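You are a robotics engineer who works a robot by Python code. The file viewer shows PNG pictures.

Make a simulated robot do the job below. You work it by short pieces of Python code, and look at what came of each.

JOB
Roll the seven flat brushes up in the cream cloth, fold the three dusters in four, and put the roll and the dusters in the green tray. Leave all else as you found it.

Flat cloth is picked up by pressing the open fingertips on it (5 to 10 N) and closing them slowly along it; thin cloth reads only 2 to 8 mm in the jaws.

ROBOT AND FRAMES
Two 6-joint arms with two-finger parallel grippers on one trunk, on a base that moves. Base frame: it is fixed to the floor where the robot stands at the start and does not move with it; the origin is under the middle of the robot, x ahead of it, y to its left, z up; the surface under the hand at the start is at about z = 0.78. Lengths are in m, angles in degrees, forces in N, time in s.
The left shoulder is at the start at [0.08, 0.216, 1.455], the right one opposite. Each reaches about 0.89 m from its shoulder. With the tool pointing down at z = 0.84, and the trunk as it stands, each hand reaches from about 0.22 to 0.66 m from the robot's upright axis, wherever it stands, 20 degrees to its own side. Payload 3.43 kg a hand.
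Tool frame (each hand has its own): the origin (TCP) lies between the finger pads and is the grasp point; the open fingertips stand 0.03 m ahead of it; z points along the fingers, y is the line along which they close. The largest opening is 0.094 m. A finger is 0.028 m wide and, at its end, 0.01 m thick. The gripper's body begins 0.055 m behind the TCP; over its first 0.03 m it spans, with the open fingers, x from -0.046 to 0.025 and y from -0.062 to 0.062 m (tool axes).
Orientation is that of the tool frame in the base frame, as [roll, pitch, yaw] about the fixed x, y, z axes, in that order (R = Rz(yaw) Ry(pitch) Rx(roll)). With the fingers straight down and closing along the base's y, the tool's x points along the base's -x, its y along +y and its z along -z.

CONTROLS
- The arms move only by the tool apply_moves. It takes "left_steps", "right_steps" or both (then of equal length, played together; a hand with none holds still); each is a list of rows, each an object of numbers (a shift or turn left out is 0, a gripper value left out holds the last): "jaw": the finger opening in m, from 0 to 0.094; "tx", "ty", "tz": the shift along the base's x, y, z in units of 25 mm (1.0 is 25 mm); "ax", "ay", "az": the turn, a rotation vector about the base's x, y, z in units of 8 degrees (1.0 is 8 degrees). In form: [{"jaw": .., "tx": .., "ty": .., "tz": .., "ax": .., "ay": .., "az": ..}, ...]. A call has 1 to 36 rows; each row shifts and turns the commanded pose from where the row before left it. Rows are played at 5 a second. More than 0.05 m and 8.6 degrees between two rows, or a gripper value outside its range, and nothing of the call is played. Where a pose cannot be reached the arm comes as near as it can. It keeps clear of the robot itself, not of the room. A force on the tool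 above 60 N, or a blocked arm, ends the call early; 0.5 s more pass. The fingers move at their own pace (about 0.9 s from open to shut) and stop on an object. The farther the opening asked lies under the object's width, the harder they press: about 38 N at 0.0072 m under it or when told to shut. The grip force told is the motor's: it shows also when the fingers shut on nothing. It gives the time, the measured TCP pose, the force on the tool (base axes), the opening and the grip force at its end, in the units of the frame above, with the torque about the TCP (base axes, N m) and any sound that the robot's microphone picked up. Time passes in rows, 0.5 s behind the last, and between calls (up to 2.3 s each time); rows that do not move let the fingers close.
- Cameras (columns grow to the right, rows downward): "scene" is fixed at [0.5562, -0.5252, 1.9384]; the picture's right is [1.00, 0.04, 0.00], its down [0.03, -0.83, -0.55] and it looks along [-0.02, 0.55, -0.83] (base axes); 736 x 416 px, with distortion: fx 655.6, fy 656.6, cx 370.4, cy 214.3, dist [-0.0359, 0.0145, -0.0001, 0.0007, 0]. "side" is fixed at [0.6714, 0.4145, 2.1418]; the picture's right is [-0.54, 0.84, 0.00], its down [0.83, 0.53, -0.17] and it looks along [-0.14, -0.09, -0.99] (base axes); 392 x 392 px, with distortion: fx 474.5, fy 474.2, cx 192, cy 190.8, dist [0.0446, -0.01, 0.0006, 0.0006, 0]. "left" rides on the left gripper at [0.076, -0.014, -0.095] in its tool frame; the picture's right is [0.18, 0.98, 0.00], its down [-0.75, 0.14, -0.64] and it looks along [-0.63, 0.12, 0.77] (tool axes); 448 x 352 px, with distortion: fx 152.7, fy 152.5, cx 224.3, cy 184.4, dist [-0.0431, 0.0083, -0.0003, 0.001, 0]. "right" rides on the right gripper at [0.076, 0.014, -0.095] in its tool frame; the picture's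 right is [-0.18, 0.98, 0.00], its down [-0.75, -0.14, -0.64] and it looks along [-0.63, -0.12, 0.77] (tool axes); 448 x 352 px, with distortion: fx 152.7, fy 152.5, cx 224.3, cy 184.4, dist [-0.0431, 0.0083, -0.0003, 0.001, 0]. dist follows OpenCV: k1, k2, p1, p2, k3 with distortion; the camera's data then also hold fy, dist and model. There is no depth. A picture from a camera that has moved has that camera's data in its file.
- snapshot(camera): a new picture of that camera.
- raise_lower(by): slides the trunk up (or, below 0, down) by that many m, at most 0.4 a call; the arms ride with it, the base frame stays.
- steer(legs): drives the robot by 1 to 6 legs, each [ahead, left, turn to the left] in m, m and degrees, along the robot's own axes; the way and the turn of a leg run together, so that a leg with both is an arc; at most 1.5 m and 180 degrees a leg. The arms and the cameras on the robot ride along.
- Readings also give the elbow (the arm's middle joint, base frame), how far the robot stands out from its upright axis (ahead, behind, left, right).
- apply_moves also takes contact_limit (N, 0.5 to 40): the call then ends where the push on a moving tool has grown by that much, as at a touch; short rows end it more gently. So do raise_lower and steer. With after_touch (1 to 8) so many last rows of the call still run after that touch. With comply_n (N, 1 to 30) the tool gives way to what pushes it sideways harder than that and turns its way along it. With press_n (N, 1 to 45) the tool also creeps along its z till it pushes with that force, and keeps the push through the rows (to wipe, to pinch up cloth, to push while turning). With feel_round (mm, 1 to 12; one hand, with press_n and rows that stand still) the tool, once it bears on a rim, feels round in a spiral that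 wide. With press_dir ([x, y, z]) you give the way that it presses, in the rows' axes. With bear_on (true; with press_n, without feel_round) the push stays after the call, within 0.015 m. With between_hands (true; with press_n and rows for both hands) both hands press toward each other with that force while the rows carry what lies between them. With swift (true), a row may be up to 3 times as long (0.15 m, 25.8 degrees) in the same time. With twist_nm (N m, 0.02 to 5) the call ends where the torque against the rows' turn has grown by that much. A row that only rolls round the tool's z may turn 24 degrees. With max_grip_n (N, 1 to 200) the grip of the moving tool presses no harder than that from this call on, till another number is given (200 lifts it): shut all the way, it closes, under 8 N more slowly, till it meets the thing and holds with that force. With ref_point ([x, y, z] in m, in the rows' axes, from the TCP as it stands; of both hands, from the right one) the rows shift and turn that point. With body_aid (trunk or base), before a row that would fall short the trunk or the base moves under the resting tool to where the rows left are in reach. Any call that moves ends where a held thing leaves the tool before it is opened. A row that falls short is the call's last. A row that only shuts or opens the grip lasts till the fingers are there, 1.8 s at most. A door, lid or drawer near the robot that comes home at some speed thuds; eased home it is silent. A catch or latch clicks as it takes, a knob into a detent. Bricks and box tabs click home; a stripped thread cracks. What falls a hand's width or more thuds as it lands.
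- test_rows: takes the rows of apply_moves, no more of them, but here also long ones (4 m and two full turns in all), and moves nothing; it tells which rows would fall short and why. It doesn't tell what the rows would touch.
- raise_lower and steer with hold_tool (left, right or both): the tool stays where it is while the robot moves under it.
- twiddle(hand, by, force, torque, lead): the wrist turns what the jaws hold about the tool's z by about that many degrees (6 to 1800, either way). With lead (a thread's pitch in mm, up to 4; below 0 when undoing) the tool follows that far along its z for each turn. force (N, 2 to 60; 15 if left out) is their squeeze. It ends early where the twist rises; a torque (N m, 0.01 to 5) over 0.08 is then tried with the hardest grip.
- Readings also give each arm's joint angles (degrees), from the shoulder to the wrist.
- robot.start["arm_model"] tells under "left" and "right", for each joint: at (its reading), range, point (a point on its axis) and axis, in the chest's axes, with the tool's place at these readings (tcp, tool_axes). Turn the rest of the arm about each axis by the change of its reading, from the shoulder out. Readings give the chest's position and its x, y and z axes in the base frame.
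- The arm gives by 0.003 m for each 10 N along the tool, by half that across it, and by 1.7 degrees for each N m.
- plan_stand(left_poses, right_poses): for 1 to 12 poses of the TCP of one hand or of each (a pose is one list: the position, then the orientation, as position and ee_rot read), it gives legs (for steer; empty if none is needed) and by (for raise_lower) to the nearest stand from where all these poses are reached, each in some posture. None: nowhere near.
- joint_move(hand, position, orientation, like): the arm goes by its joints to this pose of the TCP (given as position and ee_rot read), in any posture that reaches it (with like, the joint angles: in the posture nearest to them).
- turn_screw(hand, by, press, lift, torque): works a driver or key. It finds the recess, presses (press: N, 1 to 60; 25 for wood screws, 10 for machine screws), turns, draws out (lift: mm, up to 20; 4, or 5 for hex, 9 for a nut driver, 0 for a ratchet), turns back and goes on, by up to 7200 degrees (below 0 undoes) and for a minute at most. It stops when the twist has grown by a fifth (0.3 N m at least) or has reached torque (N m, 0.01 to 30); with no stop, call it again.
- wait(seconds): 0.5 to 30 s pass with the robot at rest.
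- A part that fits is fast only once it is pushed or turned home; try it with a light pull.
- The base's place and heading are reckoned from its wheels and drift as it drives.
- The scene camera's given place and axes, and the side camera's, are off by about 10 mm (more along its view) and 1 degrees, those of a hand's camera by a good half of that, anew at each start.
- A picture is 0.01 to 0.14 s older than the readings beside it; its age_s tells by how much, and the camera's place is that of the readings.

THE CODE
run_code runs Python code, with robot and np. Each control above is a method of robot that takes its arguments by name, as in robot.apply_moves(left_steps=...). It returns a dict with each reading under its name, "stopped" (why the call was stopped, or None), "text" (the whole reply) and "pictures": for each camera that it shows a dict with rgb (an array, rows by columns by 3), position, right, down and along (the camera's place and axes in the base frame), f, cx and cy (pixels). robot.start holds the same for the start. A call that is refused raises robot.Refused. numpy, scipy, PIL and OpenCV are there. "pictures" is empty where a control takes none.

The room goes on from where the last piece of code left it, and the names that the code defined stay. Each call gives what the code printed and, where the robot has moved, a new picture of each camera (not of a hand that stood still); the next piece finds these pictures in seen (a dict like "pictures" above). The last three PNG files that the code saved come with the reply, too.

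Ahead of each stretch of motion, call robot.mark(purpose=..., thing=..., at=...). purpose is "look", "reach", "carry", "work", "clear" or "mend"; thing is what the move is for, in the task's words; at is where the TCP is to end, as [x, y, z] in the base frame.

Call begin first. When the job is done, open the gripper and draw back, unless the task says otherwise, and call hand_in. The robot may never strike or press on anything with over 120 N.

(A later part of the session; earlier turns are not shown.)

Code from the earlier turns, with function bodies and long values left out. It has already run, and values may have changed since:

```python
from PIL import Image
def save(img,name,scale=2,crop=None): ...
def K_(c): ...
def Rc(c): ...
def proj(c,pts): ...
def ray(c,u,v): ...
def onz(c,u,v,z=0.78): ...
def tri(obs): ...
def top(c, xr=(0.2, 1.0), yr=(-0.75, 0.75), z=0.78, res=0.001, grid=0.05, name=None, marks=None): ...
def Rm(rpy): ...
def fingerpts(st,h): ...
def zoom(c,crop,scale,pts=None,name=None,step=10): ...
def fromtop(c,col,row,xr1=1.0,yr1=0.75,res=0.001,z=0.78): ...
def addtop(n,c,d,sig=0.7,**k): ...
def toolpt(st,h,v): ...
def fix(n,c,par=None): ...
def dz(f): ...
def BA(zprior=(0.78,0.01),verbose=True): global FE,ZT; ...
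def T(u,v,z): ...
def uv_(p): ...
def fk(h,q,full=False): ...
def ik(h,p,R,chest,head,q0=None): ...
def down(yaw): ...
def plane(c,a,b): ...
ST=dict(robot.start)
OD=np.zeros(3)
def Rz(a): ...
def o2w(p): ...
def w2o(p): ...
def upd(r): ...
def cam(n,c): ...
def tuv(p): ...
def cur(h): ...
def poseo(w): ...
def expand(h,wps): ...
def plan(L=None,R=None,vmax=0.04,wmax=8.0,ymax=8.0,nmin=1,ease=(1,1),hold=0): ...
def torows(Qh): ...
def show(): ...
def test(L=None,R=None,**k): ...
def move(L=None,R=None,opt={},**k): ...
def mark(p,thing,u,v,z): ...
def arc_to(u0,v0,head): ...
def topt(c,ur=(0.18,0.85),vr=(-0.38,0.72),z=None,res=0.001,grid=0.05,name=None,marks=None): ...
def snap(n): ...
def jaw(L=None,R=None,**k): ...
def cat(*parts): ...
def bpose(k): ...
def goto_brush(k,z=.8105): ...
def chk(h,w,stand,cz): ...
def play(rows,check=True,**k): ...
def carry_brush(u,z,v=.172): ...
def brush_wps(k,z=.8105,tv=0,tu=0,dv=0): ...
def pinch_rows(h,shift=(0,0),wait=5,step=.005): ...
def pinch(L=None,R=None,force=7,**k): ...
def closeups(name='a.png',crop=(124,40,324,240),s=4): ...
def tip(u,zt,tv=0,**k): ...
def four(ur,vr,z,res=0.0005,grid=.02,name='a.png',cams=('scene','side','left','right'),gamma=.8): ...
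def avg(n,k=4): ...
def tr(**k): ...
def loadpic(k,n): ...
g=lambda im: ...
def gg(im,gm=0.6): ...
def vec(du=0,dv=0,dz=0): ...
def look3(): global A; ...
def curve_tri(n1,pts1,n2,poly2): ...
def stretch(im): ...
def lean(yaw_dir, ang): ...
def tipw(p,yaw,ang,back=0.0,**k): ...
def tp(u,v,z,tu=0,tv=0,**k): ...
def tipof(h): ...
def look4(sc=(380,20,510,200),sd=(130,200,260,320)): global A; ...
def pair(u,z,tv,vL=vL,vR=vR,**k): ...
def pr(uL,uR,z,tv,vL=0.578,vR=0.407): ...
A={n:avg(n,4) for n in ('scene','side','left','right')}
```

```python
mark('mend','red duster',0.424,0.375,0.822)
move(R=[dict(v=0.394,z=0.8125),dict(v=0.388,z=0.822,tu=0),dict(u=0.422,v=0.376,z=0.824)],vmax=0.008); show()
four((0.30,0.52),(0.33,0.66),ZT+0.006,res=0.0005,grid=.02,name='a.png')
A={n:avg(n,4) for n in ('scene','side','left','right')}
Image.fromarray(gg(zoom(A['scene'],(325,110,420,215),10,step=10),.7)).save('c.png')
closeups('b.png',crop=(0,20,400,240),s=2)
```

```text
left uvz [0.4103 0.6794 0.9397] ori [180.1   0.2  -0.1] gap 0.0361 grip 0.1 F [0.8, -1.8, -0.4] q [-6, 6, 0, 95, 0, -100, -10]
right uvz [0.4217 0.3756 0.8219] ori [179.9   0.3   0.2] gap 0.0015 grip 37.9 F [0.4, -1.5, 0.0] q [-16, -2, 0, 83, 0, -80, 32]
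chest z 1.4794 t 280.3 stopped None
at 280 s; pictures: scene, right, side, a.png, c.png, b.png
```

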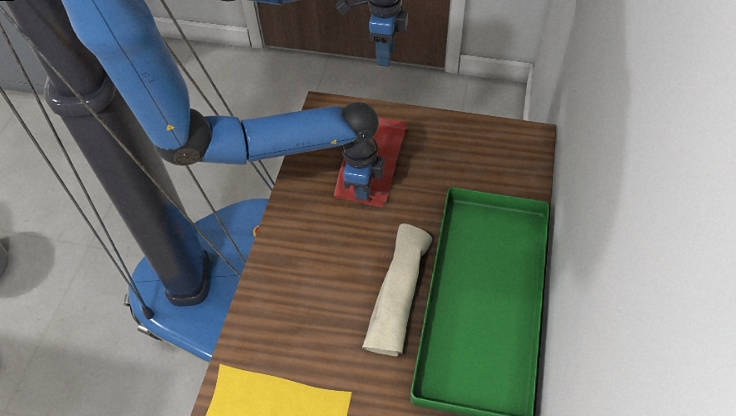

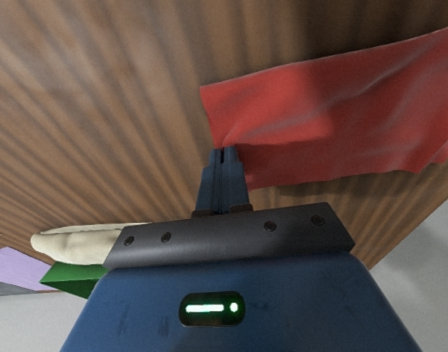

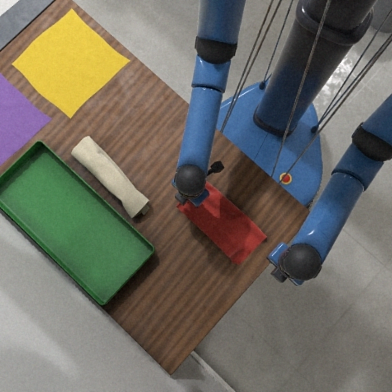

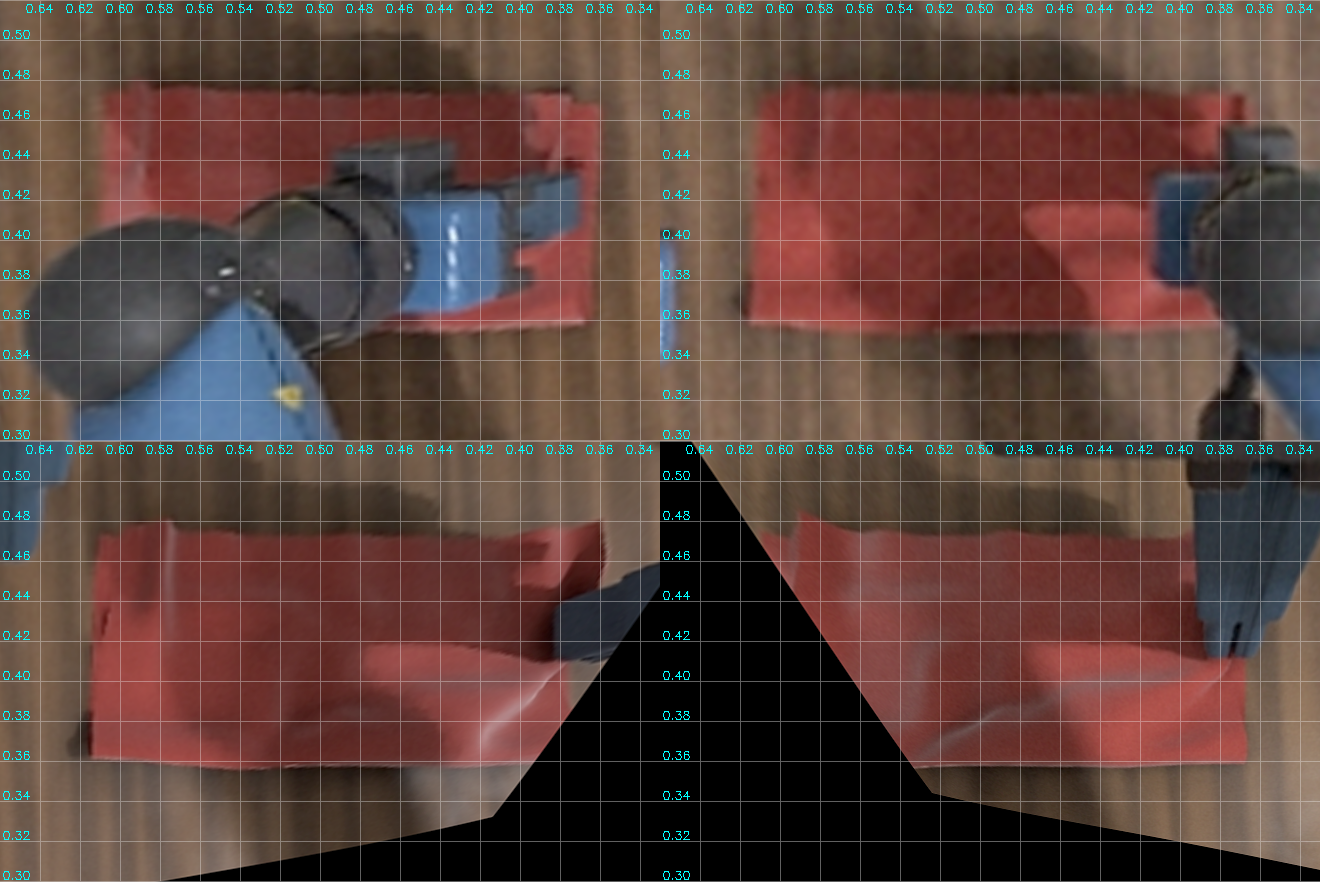

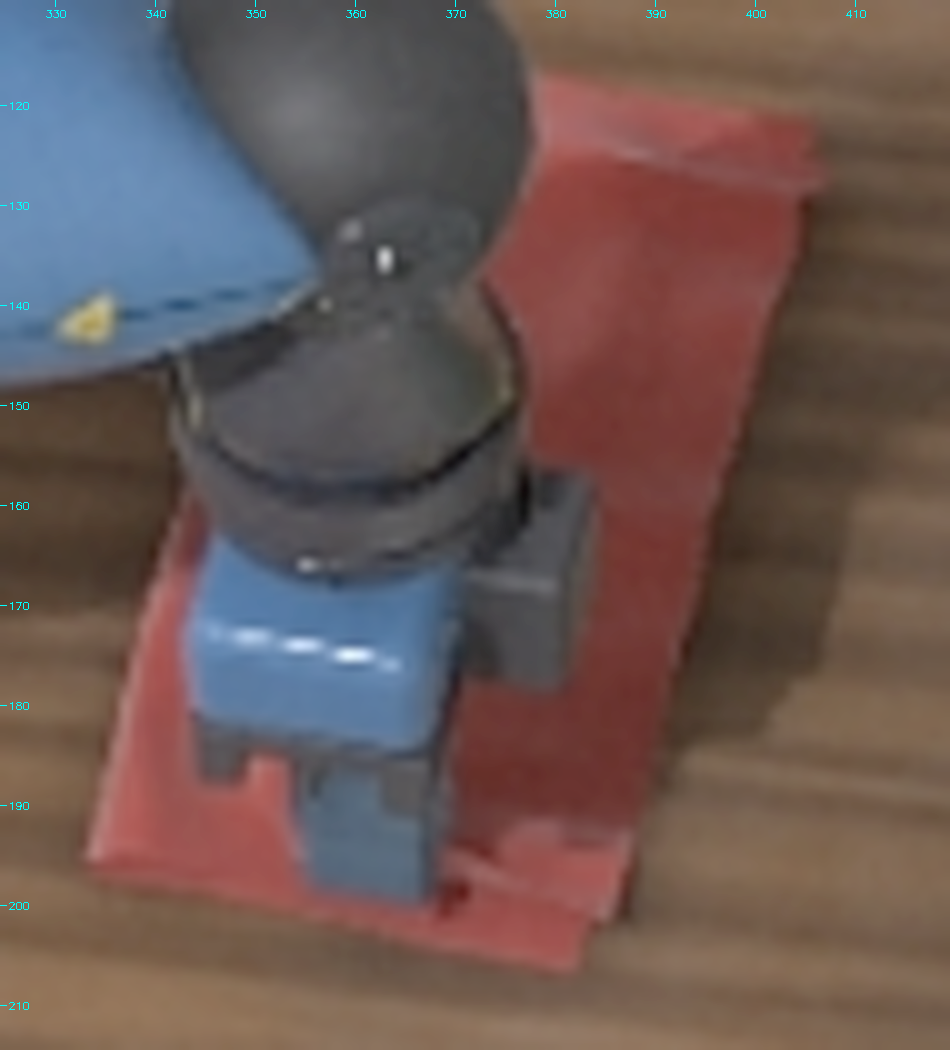

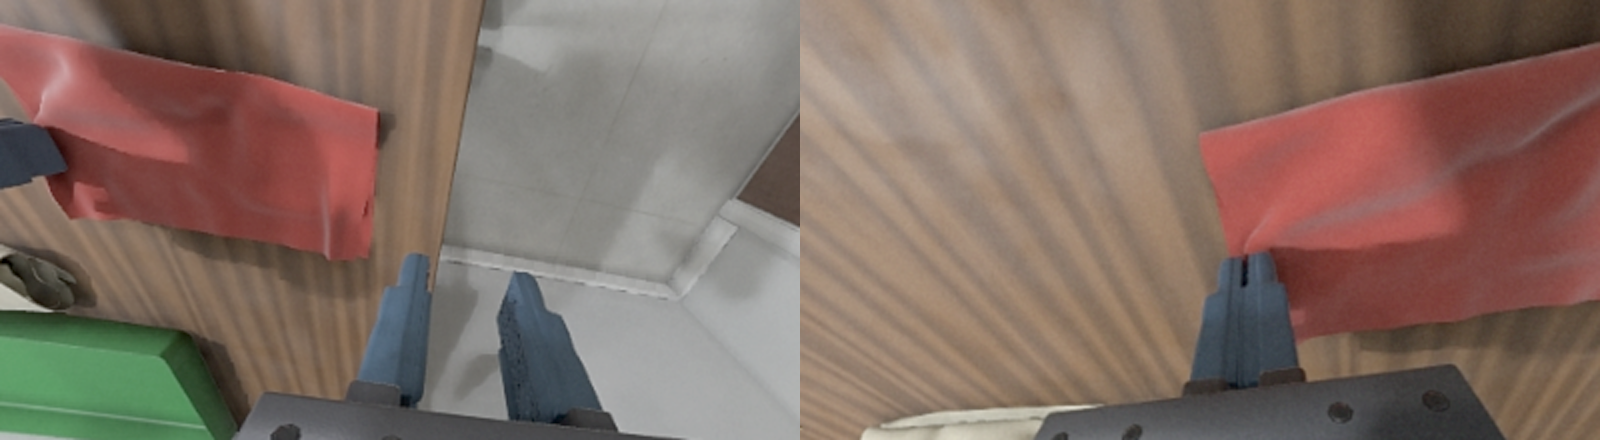

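```python
mark('clear','red duster',0.38,0.17,0.95)
play({'right':[{'jaw':0.024},{'jaw':0.024}]})
mark('reach','red duster',0.42,0.594,0.822)
L=[dict(u=0.413,v=0.65,z=0.905,jaw=0.045),dict(u=0.42,v=0.597,z=0.85,tu=-5,yaw=179,jaw=0.05),dict(u=0.42,v=0.594,z=0.822)]
R=[dict(v=0.372,z=0.86),dict(u=0.40,v=0.28,z=0.92,jaw=0.034),dict(u=0.39,v=0.18,z=0.94,yaw=200)]
move(L,R); show(); print(ST['left_moment'],ST['left_contact_force'])
four((0.33,0.51),(0.50,0.66),ZT+0.005,res=0.00025,grid=.01,name='a.png',cams=('scene','left'))
closeups('b.png',crop=(0,20,448,260),s=2)
```

```text
left uvz [0.4205 0.5937 0.8218] ori [178.9  -5.1  -0.3] gap 0.0513 grip 0.0 F [-0.3, -1.1, 1.4] q [-16, 9, 0, 69, 5, -78, -2]
right uvz [0.3896 0.1804 0.9397] ori [199.8   0.5   0.2] gap 0.0327 grip 0.1 F [2.1, 0.5, 2.4] q [21, -17, 0, 118, 0, -101, -24]
chest z 1.4794 t 283.6 stopped None
[0.16, -0.12, 0.05] [-0.3, -1.1, 1.4]
at 284 s; pictures: scene, right, left, side, a.png, b.png
```

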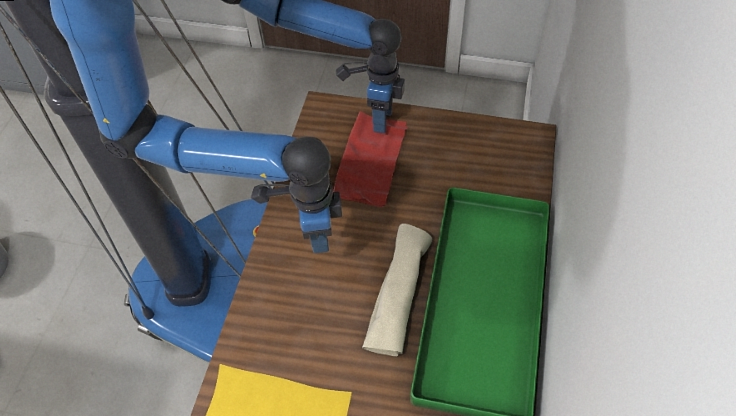

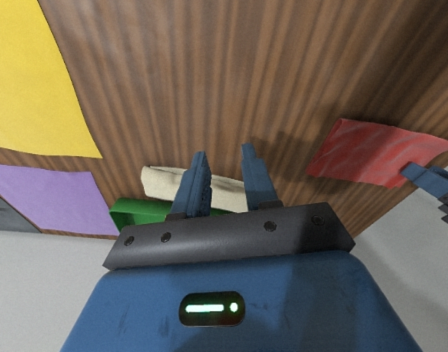

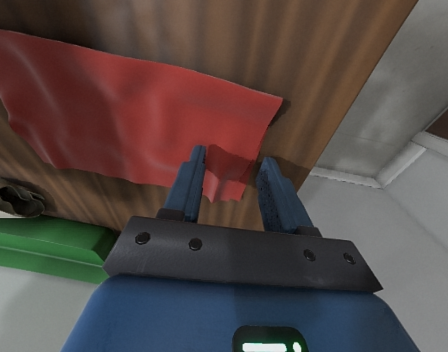

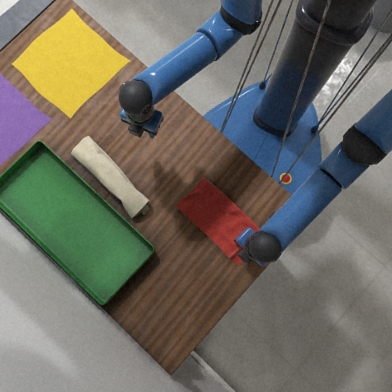

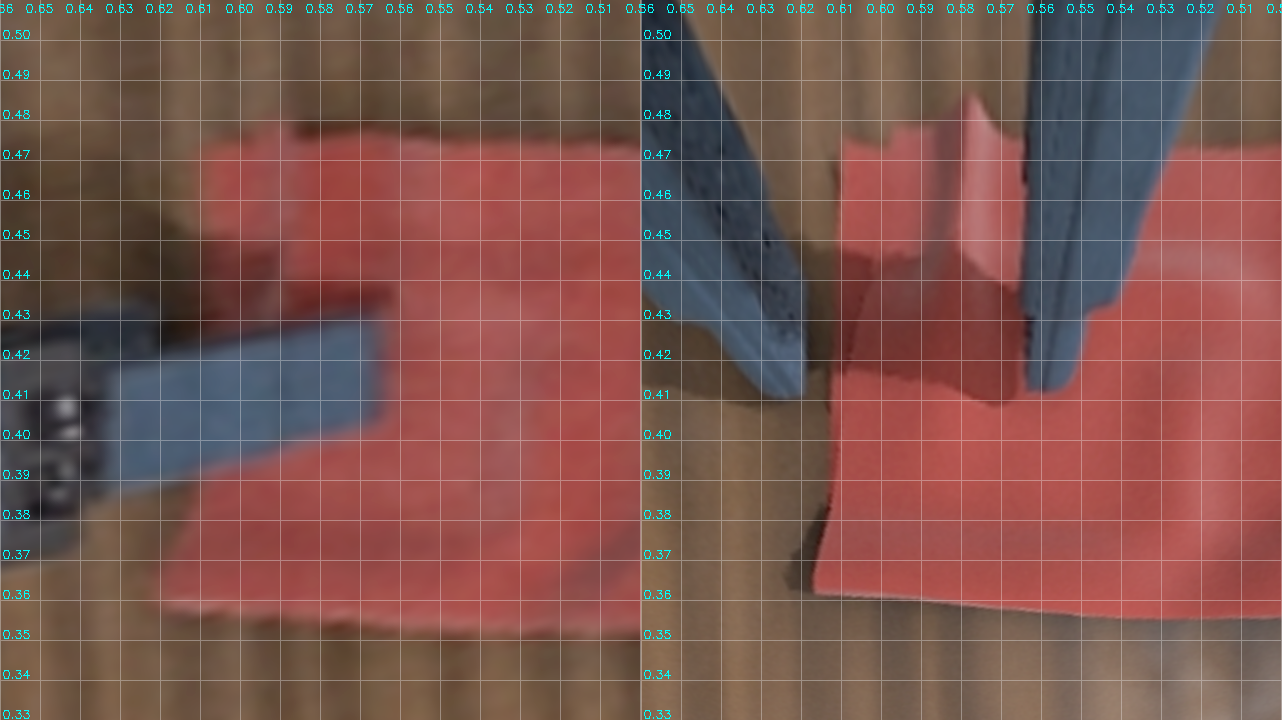

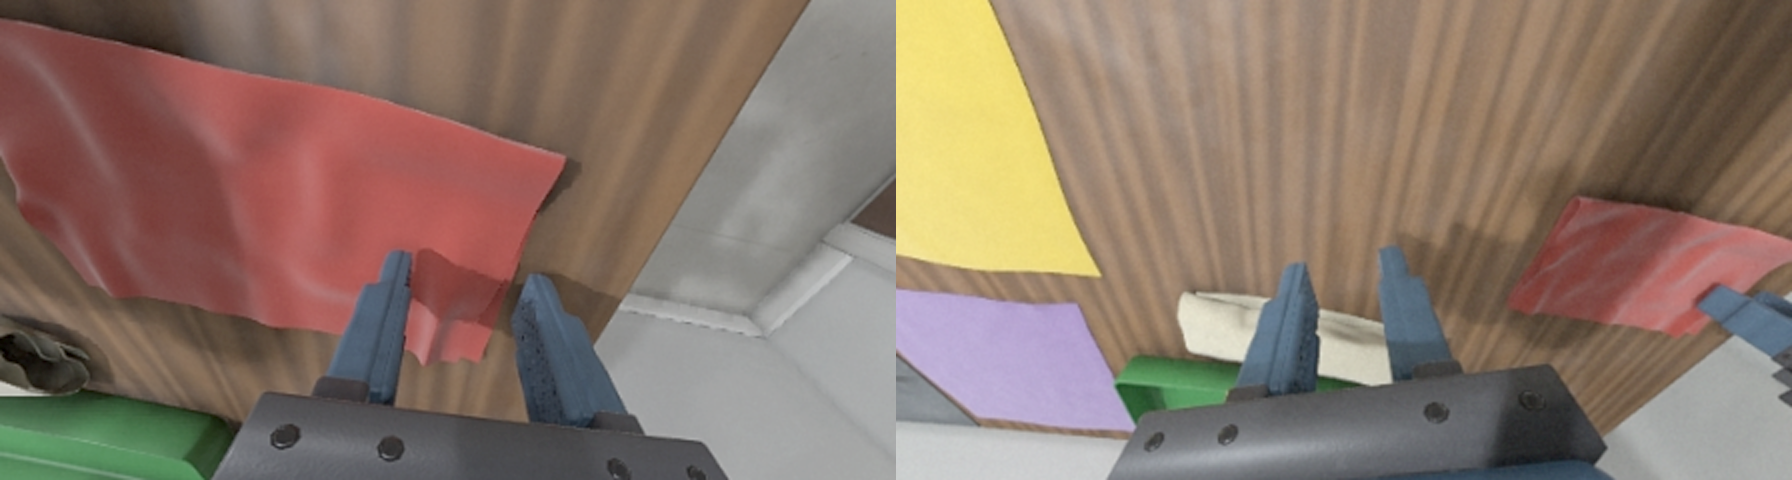

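```python
m0=np.array(ST['left_moment']); f0=np.array(ST['left_contact_force'])
r=play({'left':[{'tx':0.0}]*5},check=False,press_n=8,press_dir=[0,0,-1]); show()
print(Rz(10)@(np.array(ST['left_moment'])-m0), Rz(10)@(np.array(ST['left_contact_force'])-f0), tipof('left'))
closeups('b.png',crop=(154,90,314,230),s=5)
```

```text
left uvz [0.42   0.5936 0.8136] ori [178.9  -5.   -0.2] gap 0.0513 grip 0.0 F [0.5, -1.6, 0.8] q [-16, 9, 0, 67, 5, -76, -2]
right uvz [0.3896 0.1805 0.9396] ori [199.7   0.4   0.1] gap 0.0327 grip 0.1 F [2.3, 0.7, 2.3] q [21, -17, 0, 118, 0, -101, -24]
chest z 1.4794 t 284.9 stopped None
[-0.00925322  0.11006533 -0.06      ] [ 0.87467029 -0.35348533 -0.6       ] [0.4201 0.591  0.7837]
at 285 s; pictures: scene, left, side, b.png
```

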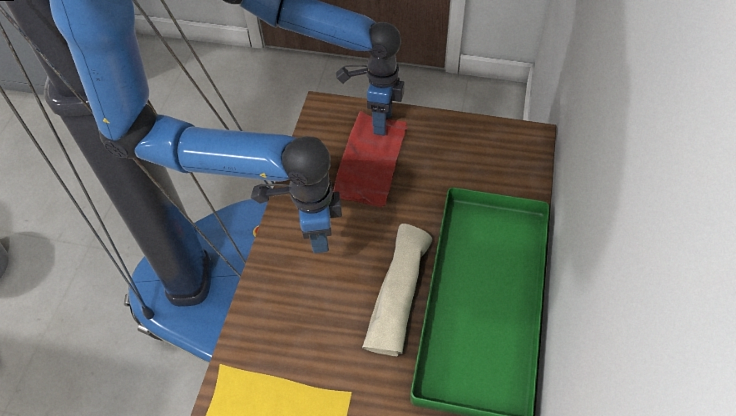

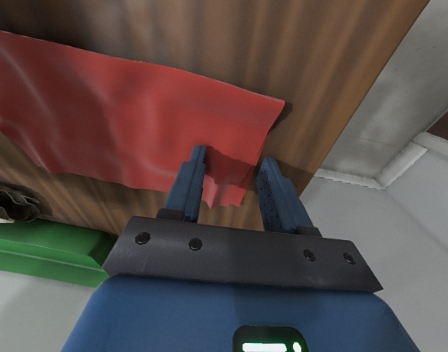

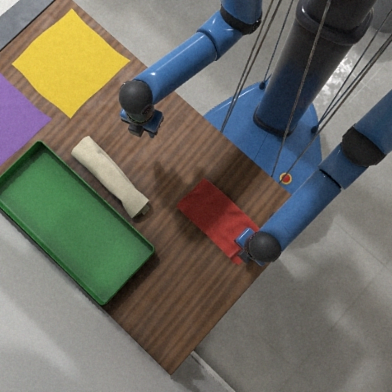

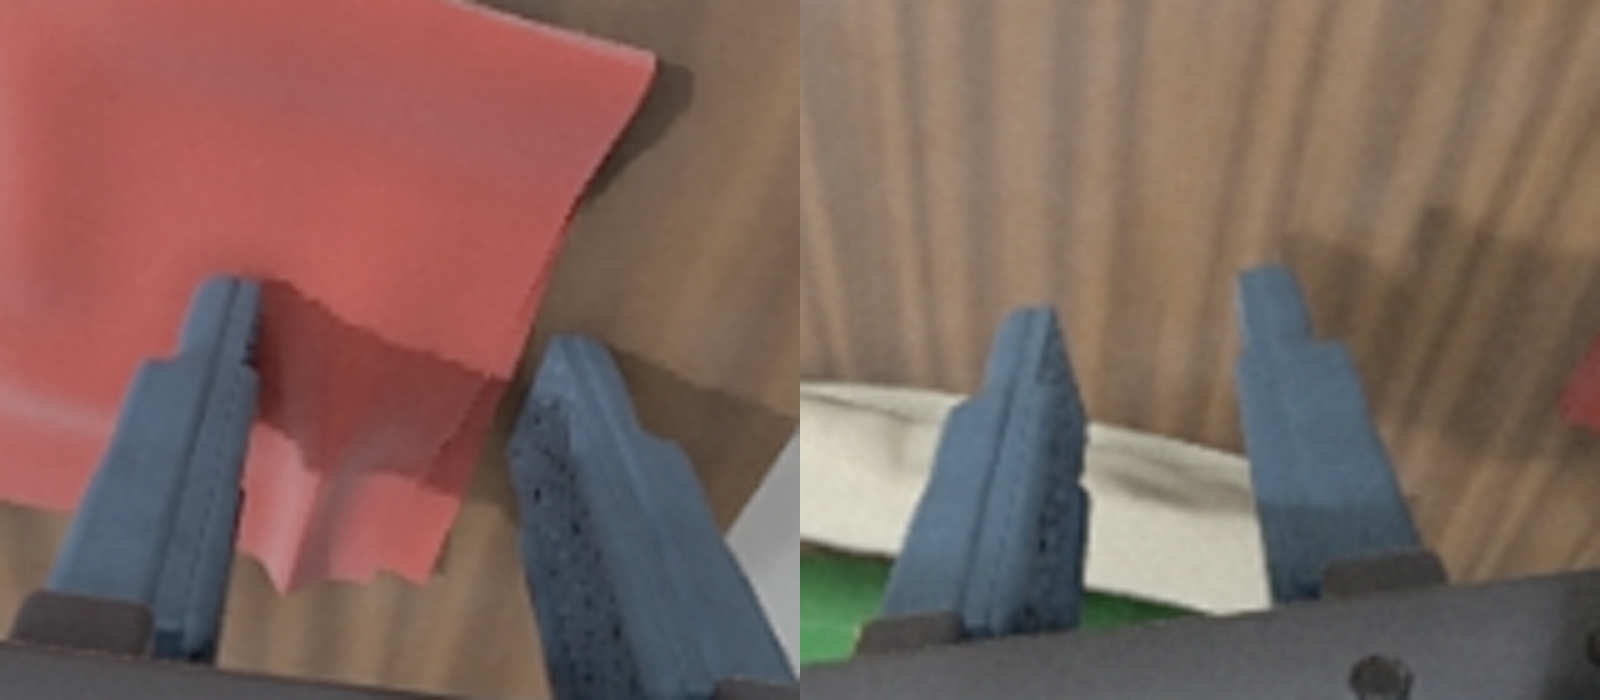

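```python
m0=np.array(ST['left_moment']); f0=np.array(ST['left_contact_force'])
r=play({'left':[{'tx':0.0}]*6},check=False,press_n=8,press_dir=[0,0,-1],bear_on=True); show()
print(Rz(10)@(np.array(ST['left_moment'])-m0), Rz(10)@(np.array(ST['left_contact_force'])-f0), tipof('left'))
closeups('b.png',crop=(154,90,314,230),s=5)
```

```text
left uvz [0.42   0.5935 0.8128] ori [178.9  -4.7  -0.1] gap 0.0509 grip 0.0 F [-1.1, -1.6, 9.6] q [-16, 10, 0, 67, 5, -76, -2]
right uvz [0.3891 0.1803 0.9398] ori [199.7   0.4   0.1] gap 0.0327 grip 0.2 F [2.2, 0.3, 2.3] q [21, -17, 0, 118, 0, -101, -24]
chest z 1.4794 t 286.3 stopped None
[0.30705093 0.21660962 0.05      ] [-1.5756924  -0.27783708  8.8       ] [0.42   0.5911 0.7829]
at 286 s; pictures: scene, side, b.png
```

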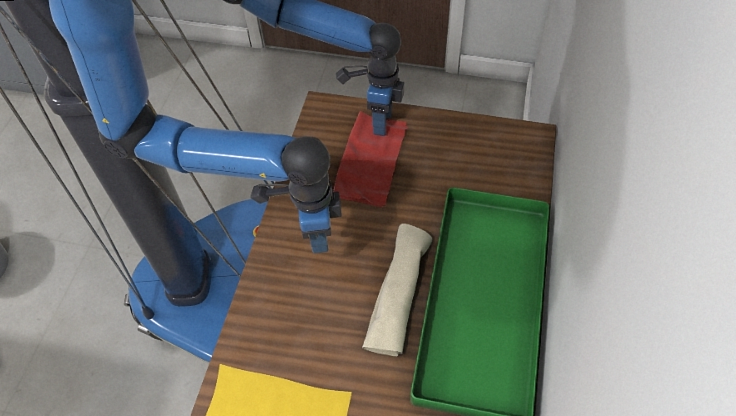

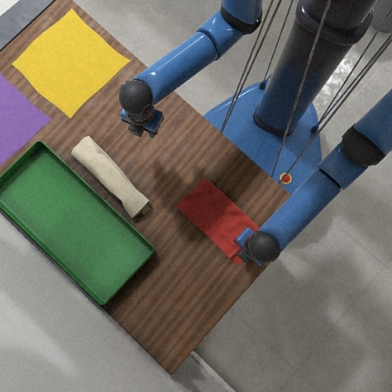

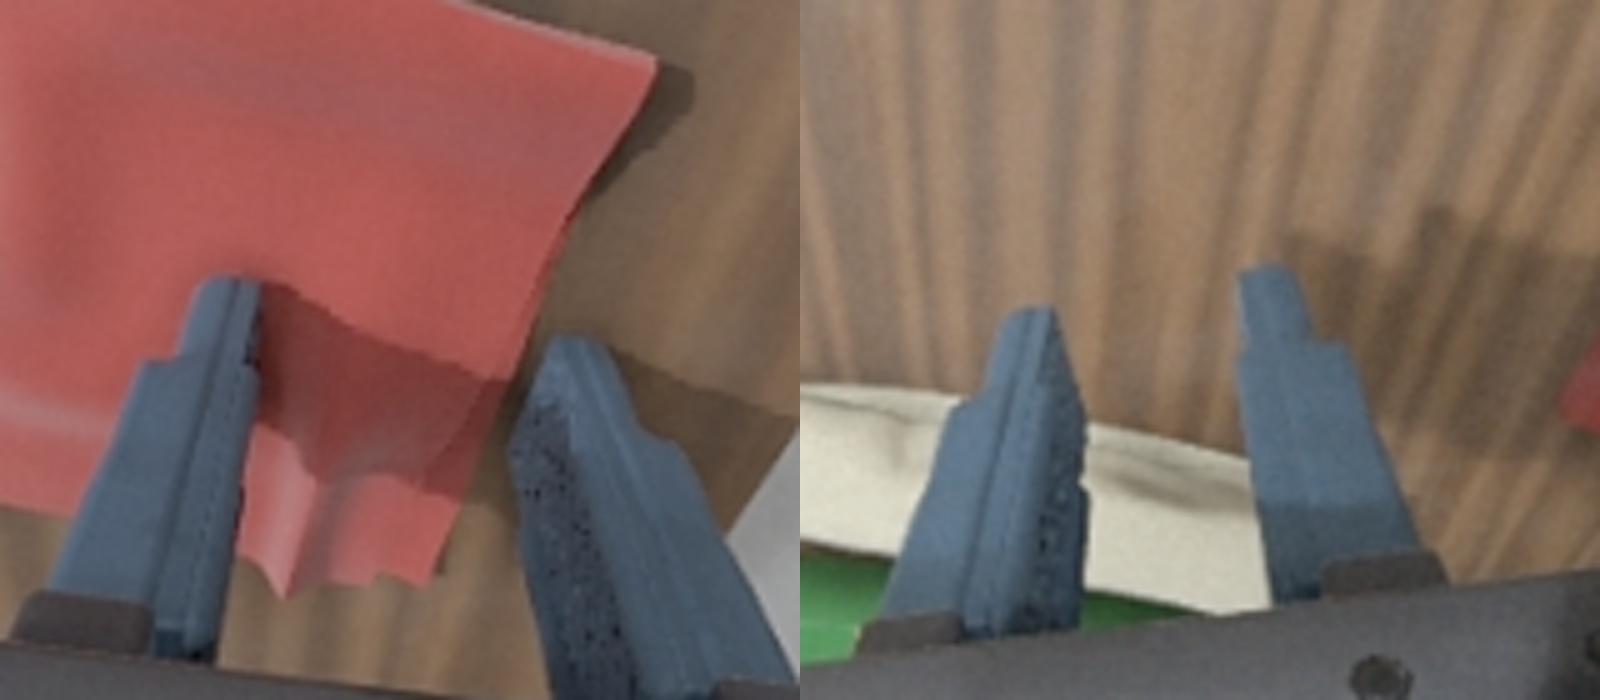

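```python
def rowtilt(dtu=0,dtv=0,du=0,dv=0,dz=0,jaw=None):
    # turn about the point between the fingertips
    w=np.radians([dtu,dtv,0.]); d=np.cross(w,[0,0,0.03])+[du,dv,dz]
    M=Rz(-OD[2])@Rz(-10); d=M@d/0.025; a=M@np.array([dtu,dtv,0.])/8
    r=dict(tx=float(d[0]),ty=float(d[1]),tz=float(d[2]),ax=float(a[0]),ay=float(a[1]),az=0.0)
    if jaw is not None: r['jaw']=float(jaw)
    return r
r=play({'left':[rowtilt(1.3,dz=-0.0006),rowtilt(1.3,dz=-0.0006)]+[{'tx':0.0}]*3},check=False,press_n=8,press_dir=[0,0,-1],bear_on=True); show()
print(Rz(10)@(np.array(ST['left_moment'])-m0), Rz(10)@(np.array(ST['left_contact_force'])-f0), tipof('left'))
closeups('b.png',crop=(154,90,314,230),s=5)
```

```text
left uvz [0.4202 0.5921 0.8113] ori [179.2  -2.2  -0.1] gap 0.0509 grip 0.2 F [-1.8, -0.7, 7.4] q [-18, 10, 0, 66, 2, -76, 1]
right uvz [0.3889 0.1801 0.9399] ori [199.7   0.4   0. ] gap 0.0327 grip 0.2 F [2.1, 0.4, 2.4] q [21, -17, 0, 118, 0, -101, -24]
chest z 1.4795 t 287.5 stopped None
[ 0.07298032 -0.06836573  0.09      ] [-2.42134119  0.48693617  6.6       ] [0.4203 0.591  0.7813]
at 288 s; pictures: scene, side, b.png
```

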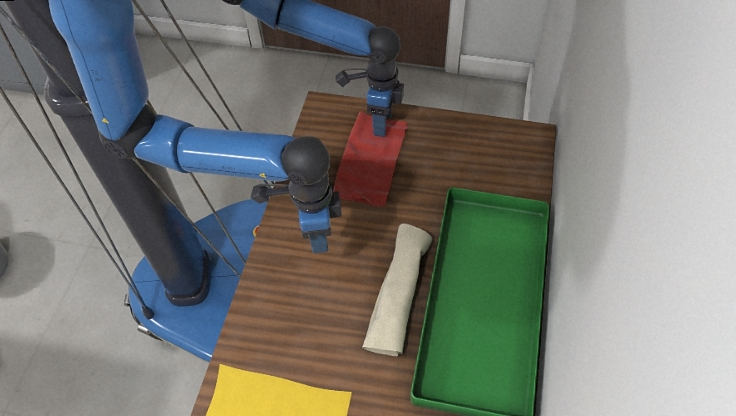

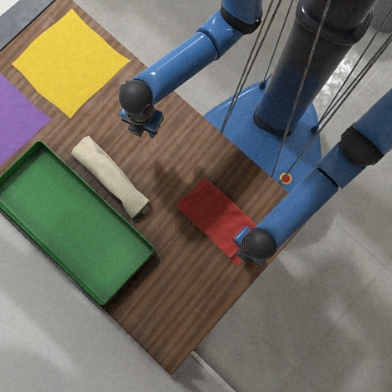

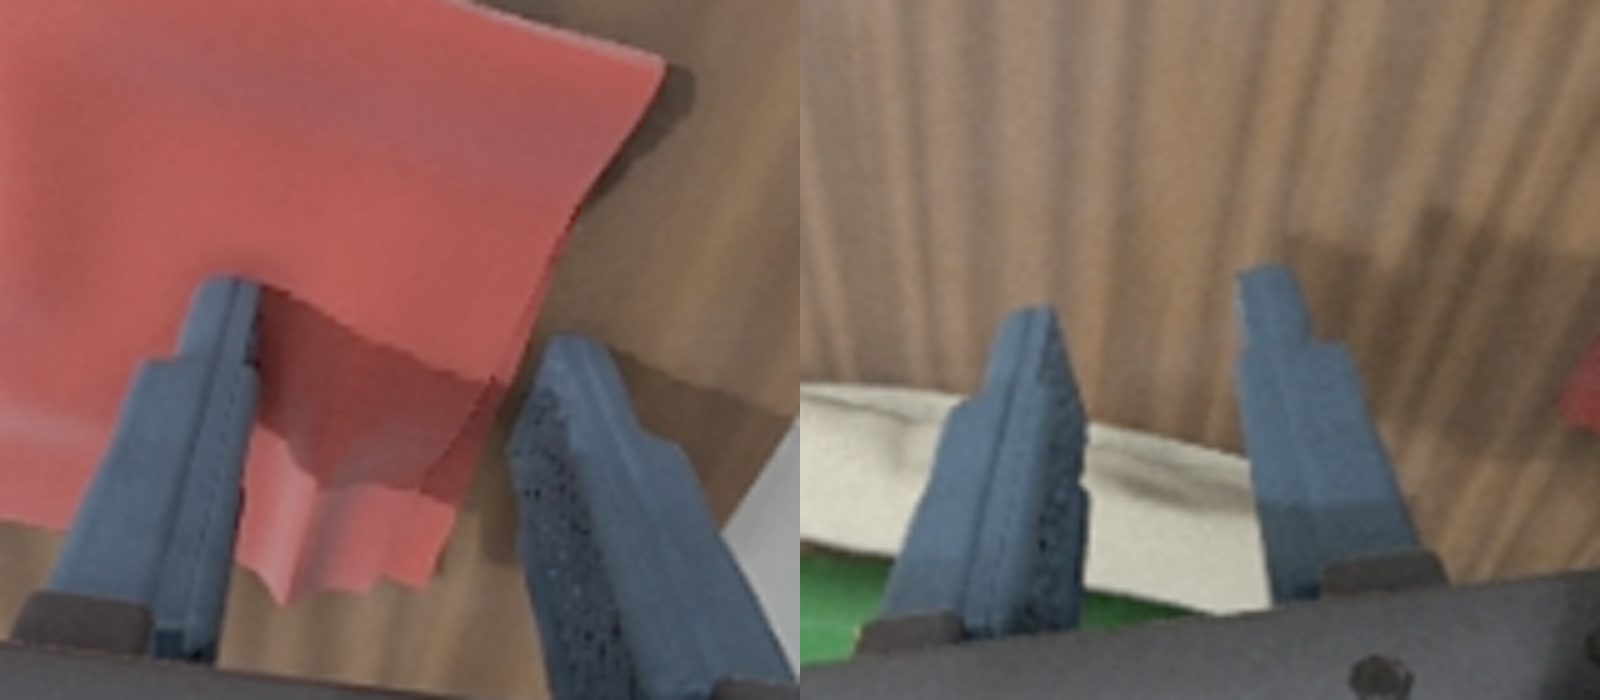

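```python
rows=[rowtilt(dtu=-t,dv=-0.002,jaw=j) for t,j in ((0.3,0.046),(0.35,0.041),(0.4,0.036),(0.5,0.031))]
rows=[x for r_ in rows for x in (r_,{'jaw':r_['jaw']})]
r=play({'left':rows},check=False,press_n=8,press_dir=[0,0,-1],max_grip_n=200); show()
print(Rz(10)@(np.array(ST['left_moment'])-m0), Rz(10)@(np.array(ST['left_contact_force'])-f0), tipof('left'))
A={n:avg(n,4) for n in ('scene','side','left','right')}
Image.fromarray(gg(zoom(A['left'],(150,70,310,230),7,step=10),.7)).save('b.png')
Image.fromarray(gg(zoom(A['scene'],(345,95,420,160),12,step=10),.7)).save('c.png')
```

```text
>> stopped in row 8 (left hand): the held thing left the tool; the commanded pose is now the measured one
left uvz [0.4213 0.5872 0.8115] ori [179.1  -2.7   0.1] gap 0.0293 grip 0.0 F [-0.9, -0.6, 1.0] q [-18, 10, 0, 66, 3, -76, 1]
right uvz [0.3896 0.1797 0.9396] ori [199.7   0.4   0.1] gap 0.0327 grip 0.1 F [1.3, 0.6, 2.0] q [21, -17, 0, 118, 0, -101, -24]
chest z 1.4793 t 289.6 stopped stopped in row 8 (left hand): the held thing left the tool; the commanded pose is now the measured one
[-0.15526195 -0.09845673 -0.03      ] [-1.55237903  0.7417003   0.2       ] [0.4213 0.5858 0.7815]
at 290 s; pictures: scene, left, side, b.png, c.png
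```

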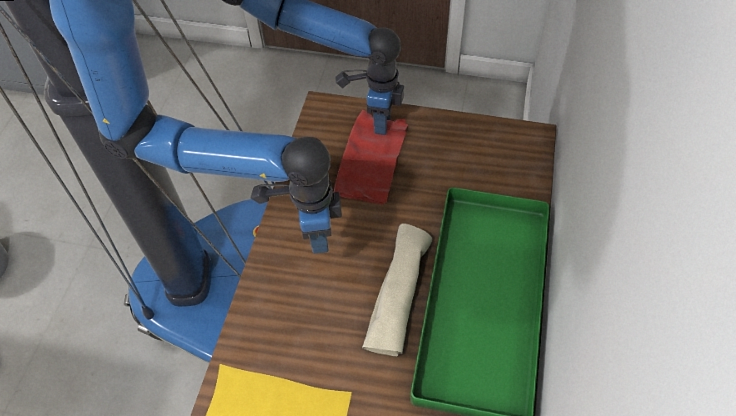

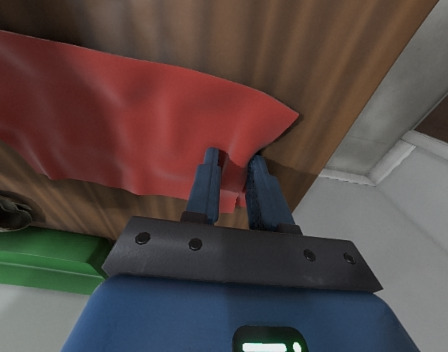

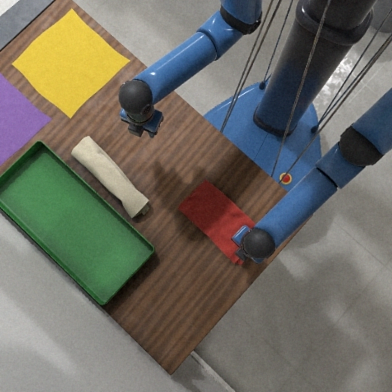

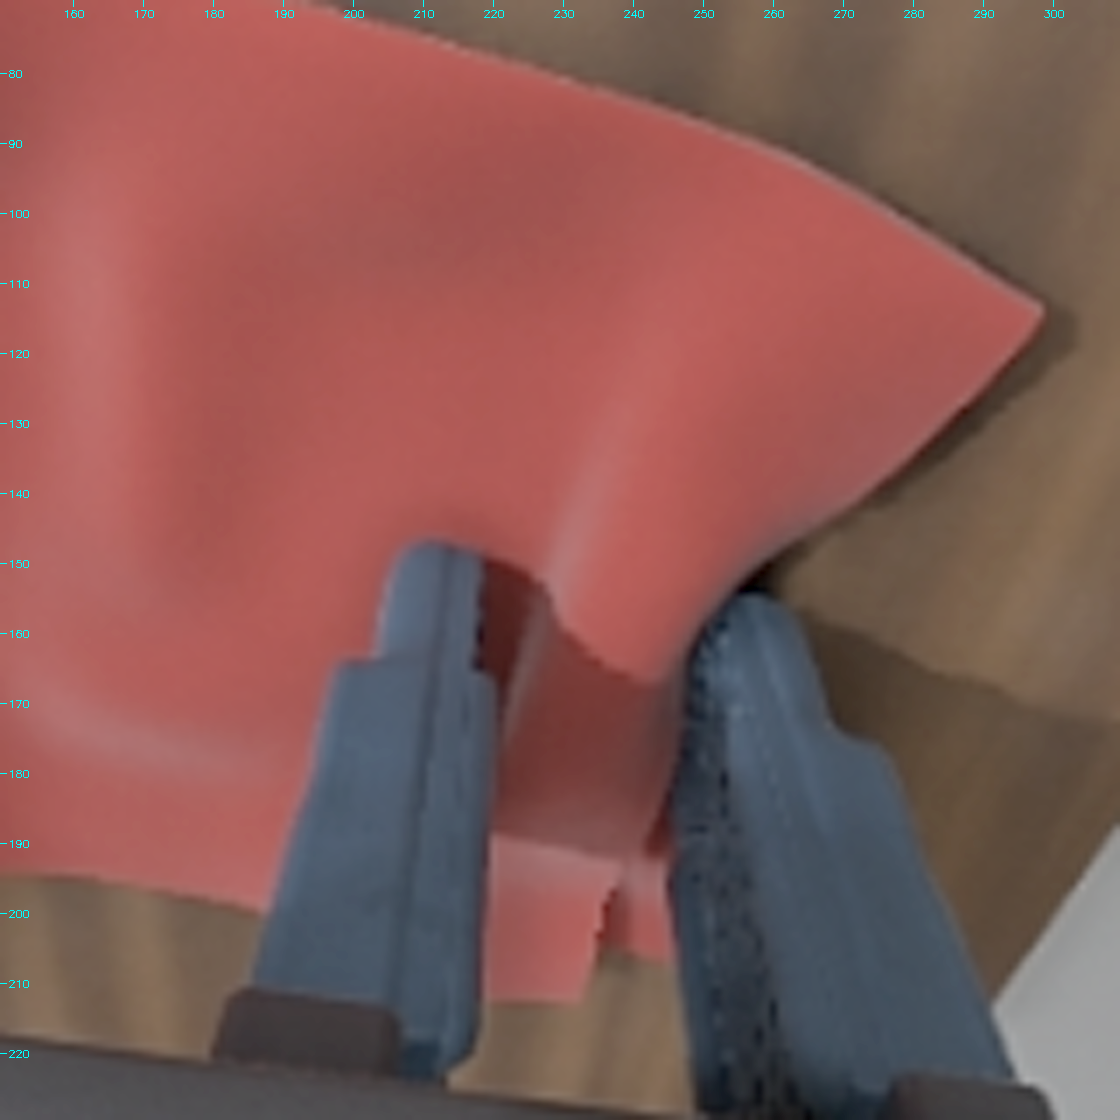

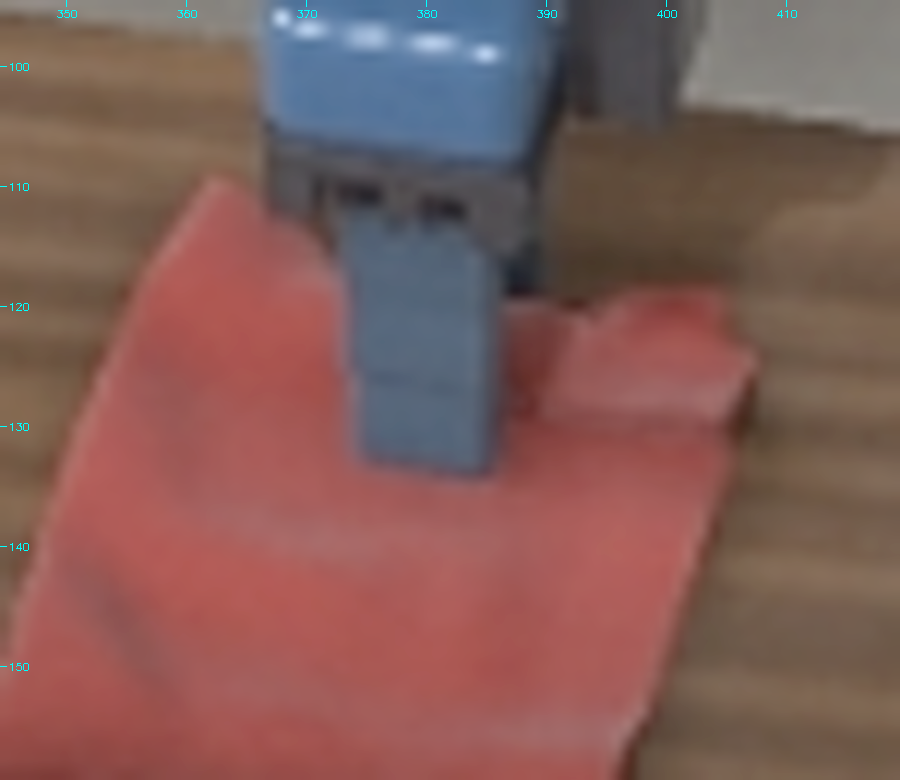

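```python
rows=[rowtilt(dtu=-0.8,dz=-0.0015),{'tx':0.0},rowtilt(dtu=-1.0,dv=-0.002,jaw=0.021),rowtilt(dtu=-1.5,dv=-0.002,jaw=0.0),{'jaw':0.0},{'jaw':0.0},{'jaw':0.0}]
r=play({'left':rows},check=False,press_n=7,press_dir=[0,0,-1],max_grip_n=200); show()
A={n:avg(n,4) for n in ('scene','side','left','right')}
Image.fromarray(gg(zoom(A['left'],(150,70,330,230),7,step=10),.7)).save('b.png')
Image.fromarray(gg(zoom(A['scene'],(345,95,420,160),12,step=10),.7)).save('c.png')
```

```text
left uvz [0.4213 0.5855 0.8114] ori [179.1  -6.2  -0.3] gap 0.0034 grip 38.2 F [0.4, -0.1, 4.7] q [-17, 10, 0, 66, 6, -76, -2]
right uvz [0.3891 0.1806 0.9399] ori [199.7   0.4   0.1] gap 0.0327 grip 0.1 F [1.5, -1.4, 0.0] q [21, -17, 0, 118, 0, -101, -24]
chest z 1.4793 t 291.2 stopped None
at 291 s; pictures: scene, left, side, b.png, c.png
```

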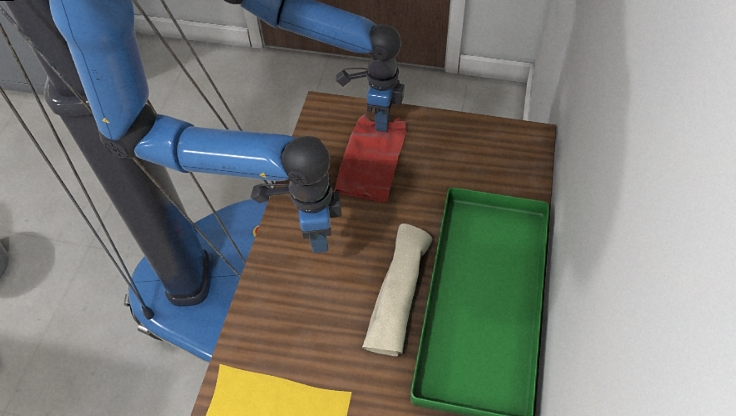

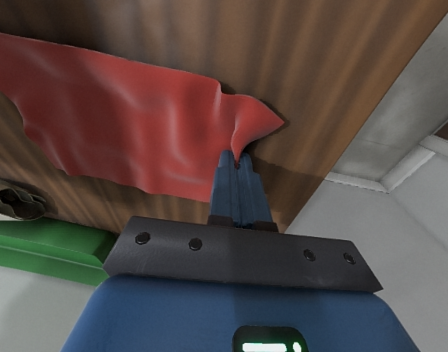

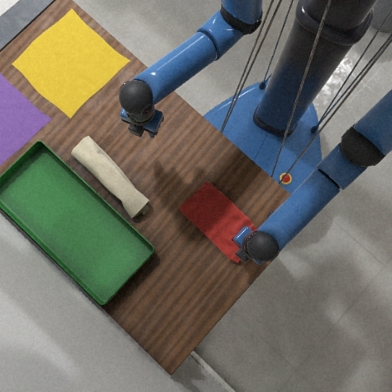

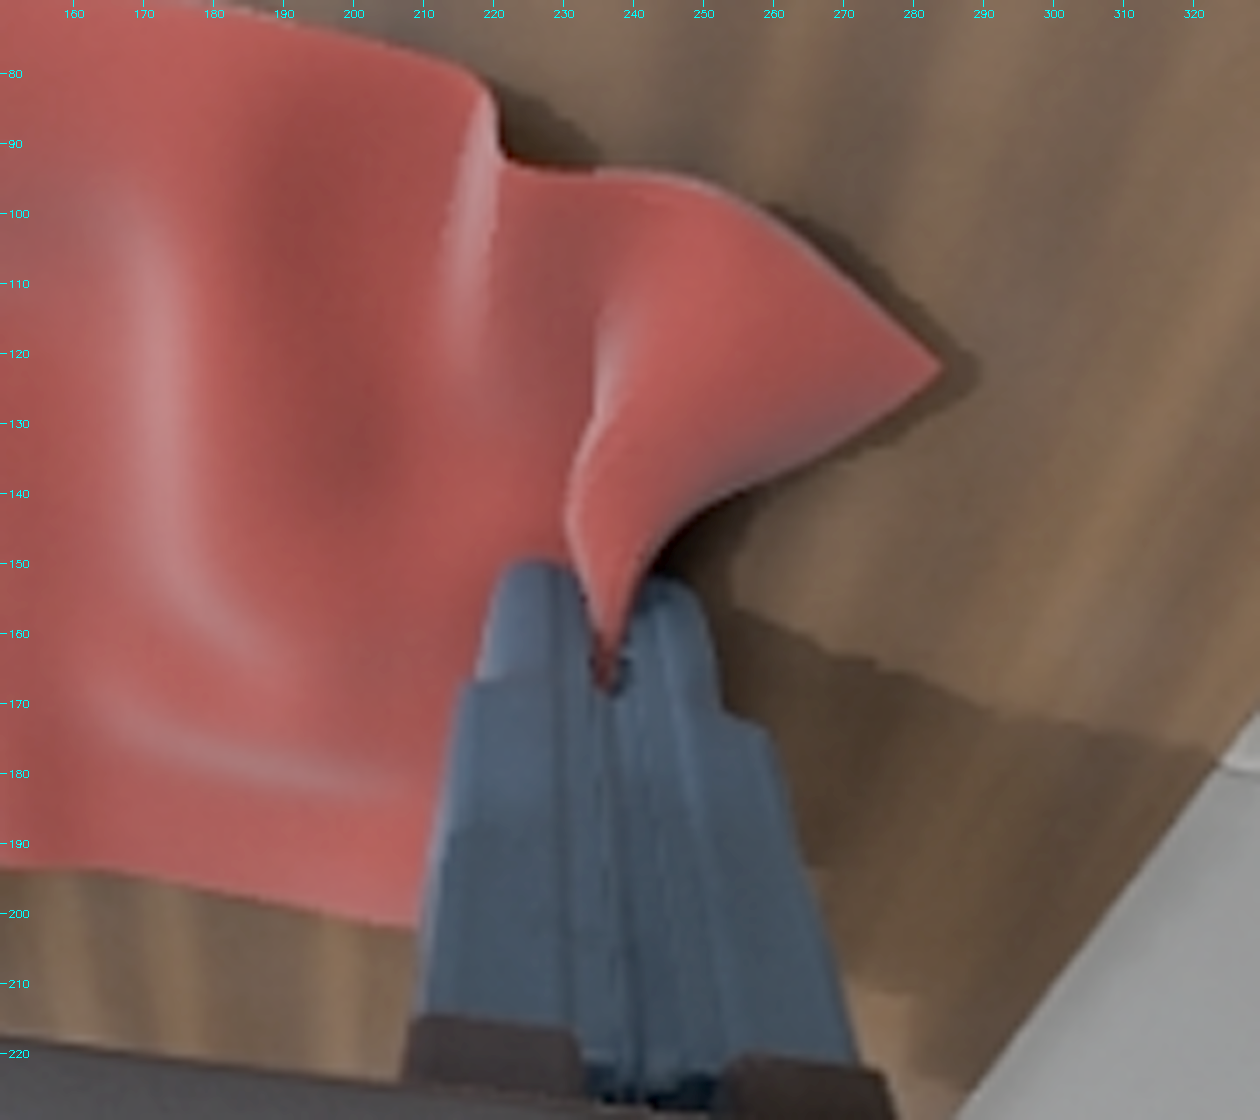

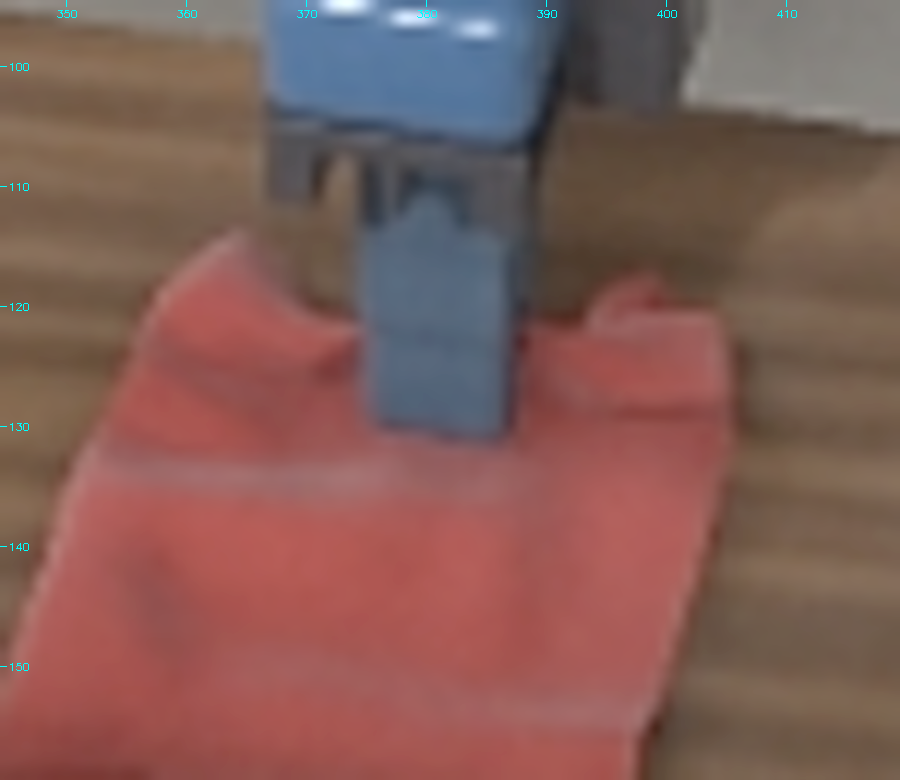

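```python
mark('work','red duster',0.42,0.49,0.895)
move(L=[tp(.421,.578,.805,-6),tp(.42,.548,.845,-3),tp(.419,.49,.866,6)],vmax=0.022); show()
four((0.30,0.52),(0.33,0.66),ZT+0.006,res=0.0005,grid=.02,name='a.png')
A={n:avg(n,4) for n in ('scene','side','left','right')}
Image.fromarray(gg(zoom(A['scene'],(325,110,420,215),10,step=10),.7)).save('c.png')
closeups('b.png',crop=(60,40,448,260),s=2)
```

```text
left uvz [0.4186 0.4864 0.8935] ori [179.1   5.8   0.2] gap 0.0034 grip 37.9 F [-0.3, 0.5, -1.1] q [-36, 11, 0, 80, -5, -93, 20]
right uvz [0.3896 0.1805 0.9397] ori [199.7   0.4   0.1] gap 0.0327 grip 0.1 F [1.5, -1.4, -0.1] q [21, -17, 0, 118, 0, -101, -24]
chest z 1.4794 t 293.3 stopped None
at 293 s; pictures: scene, left, side, a.png, c.png, b.png
```

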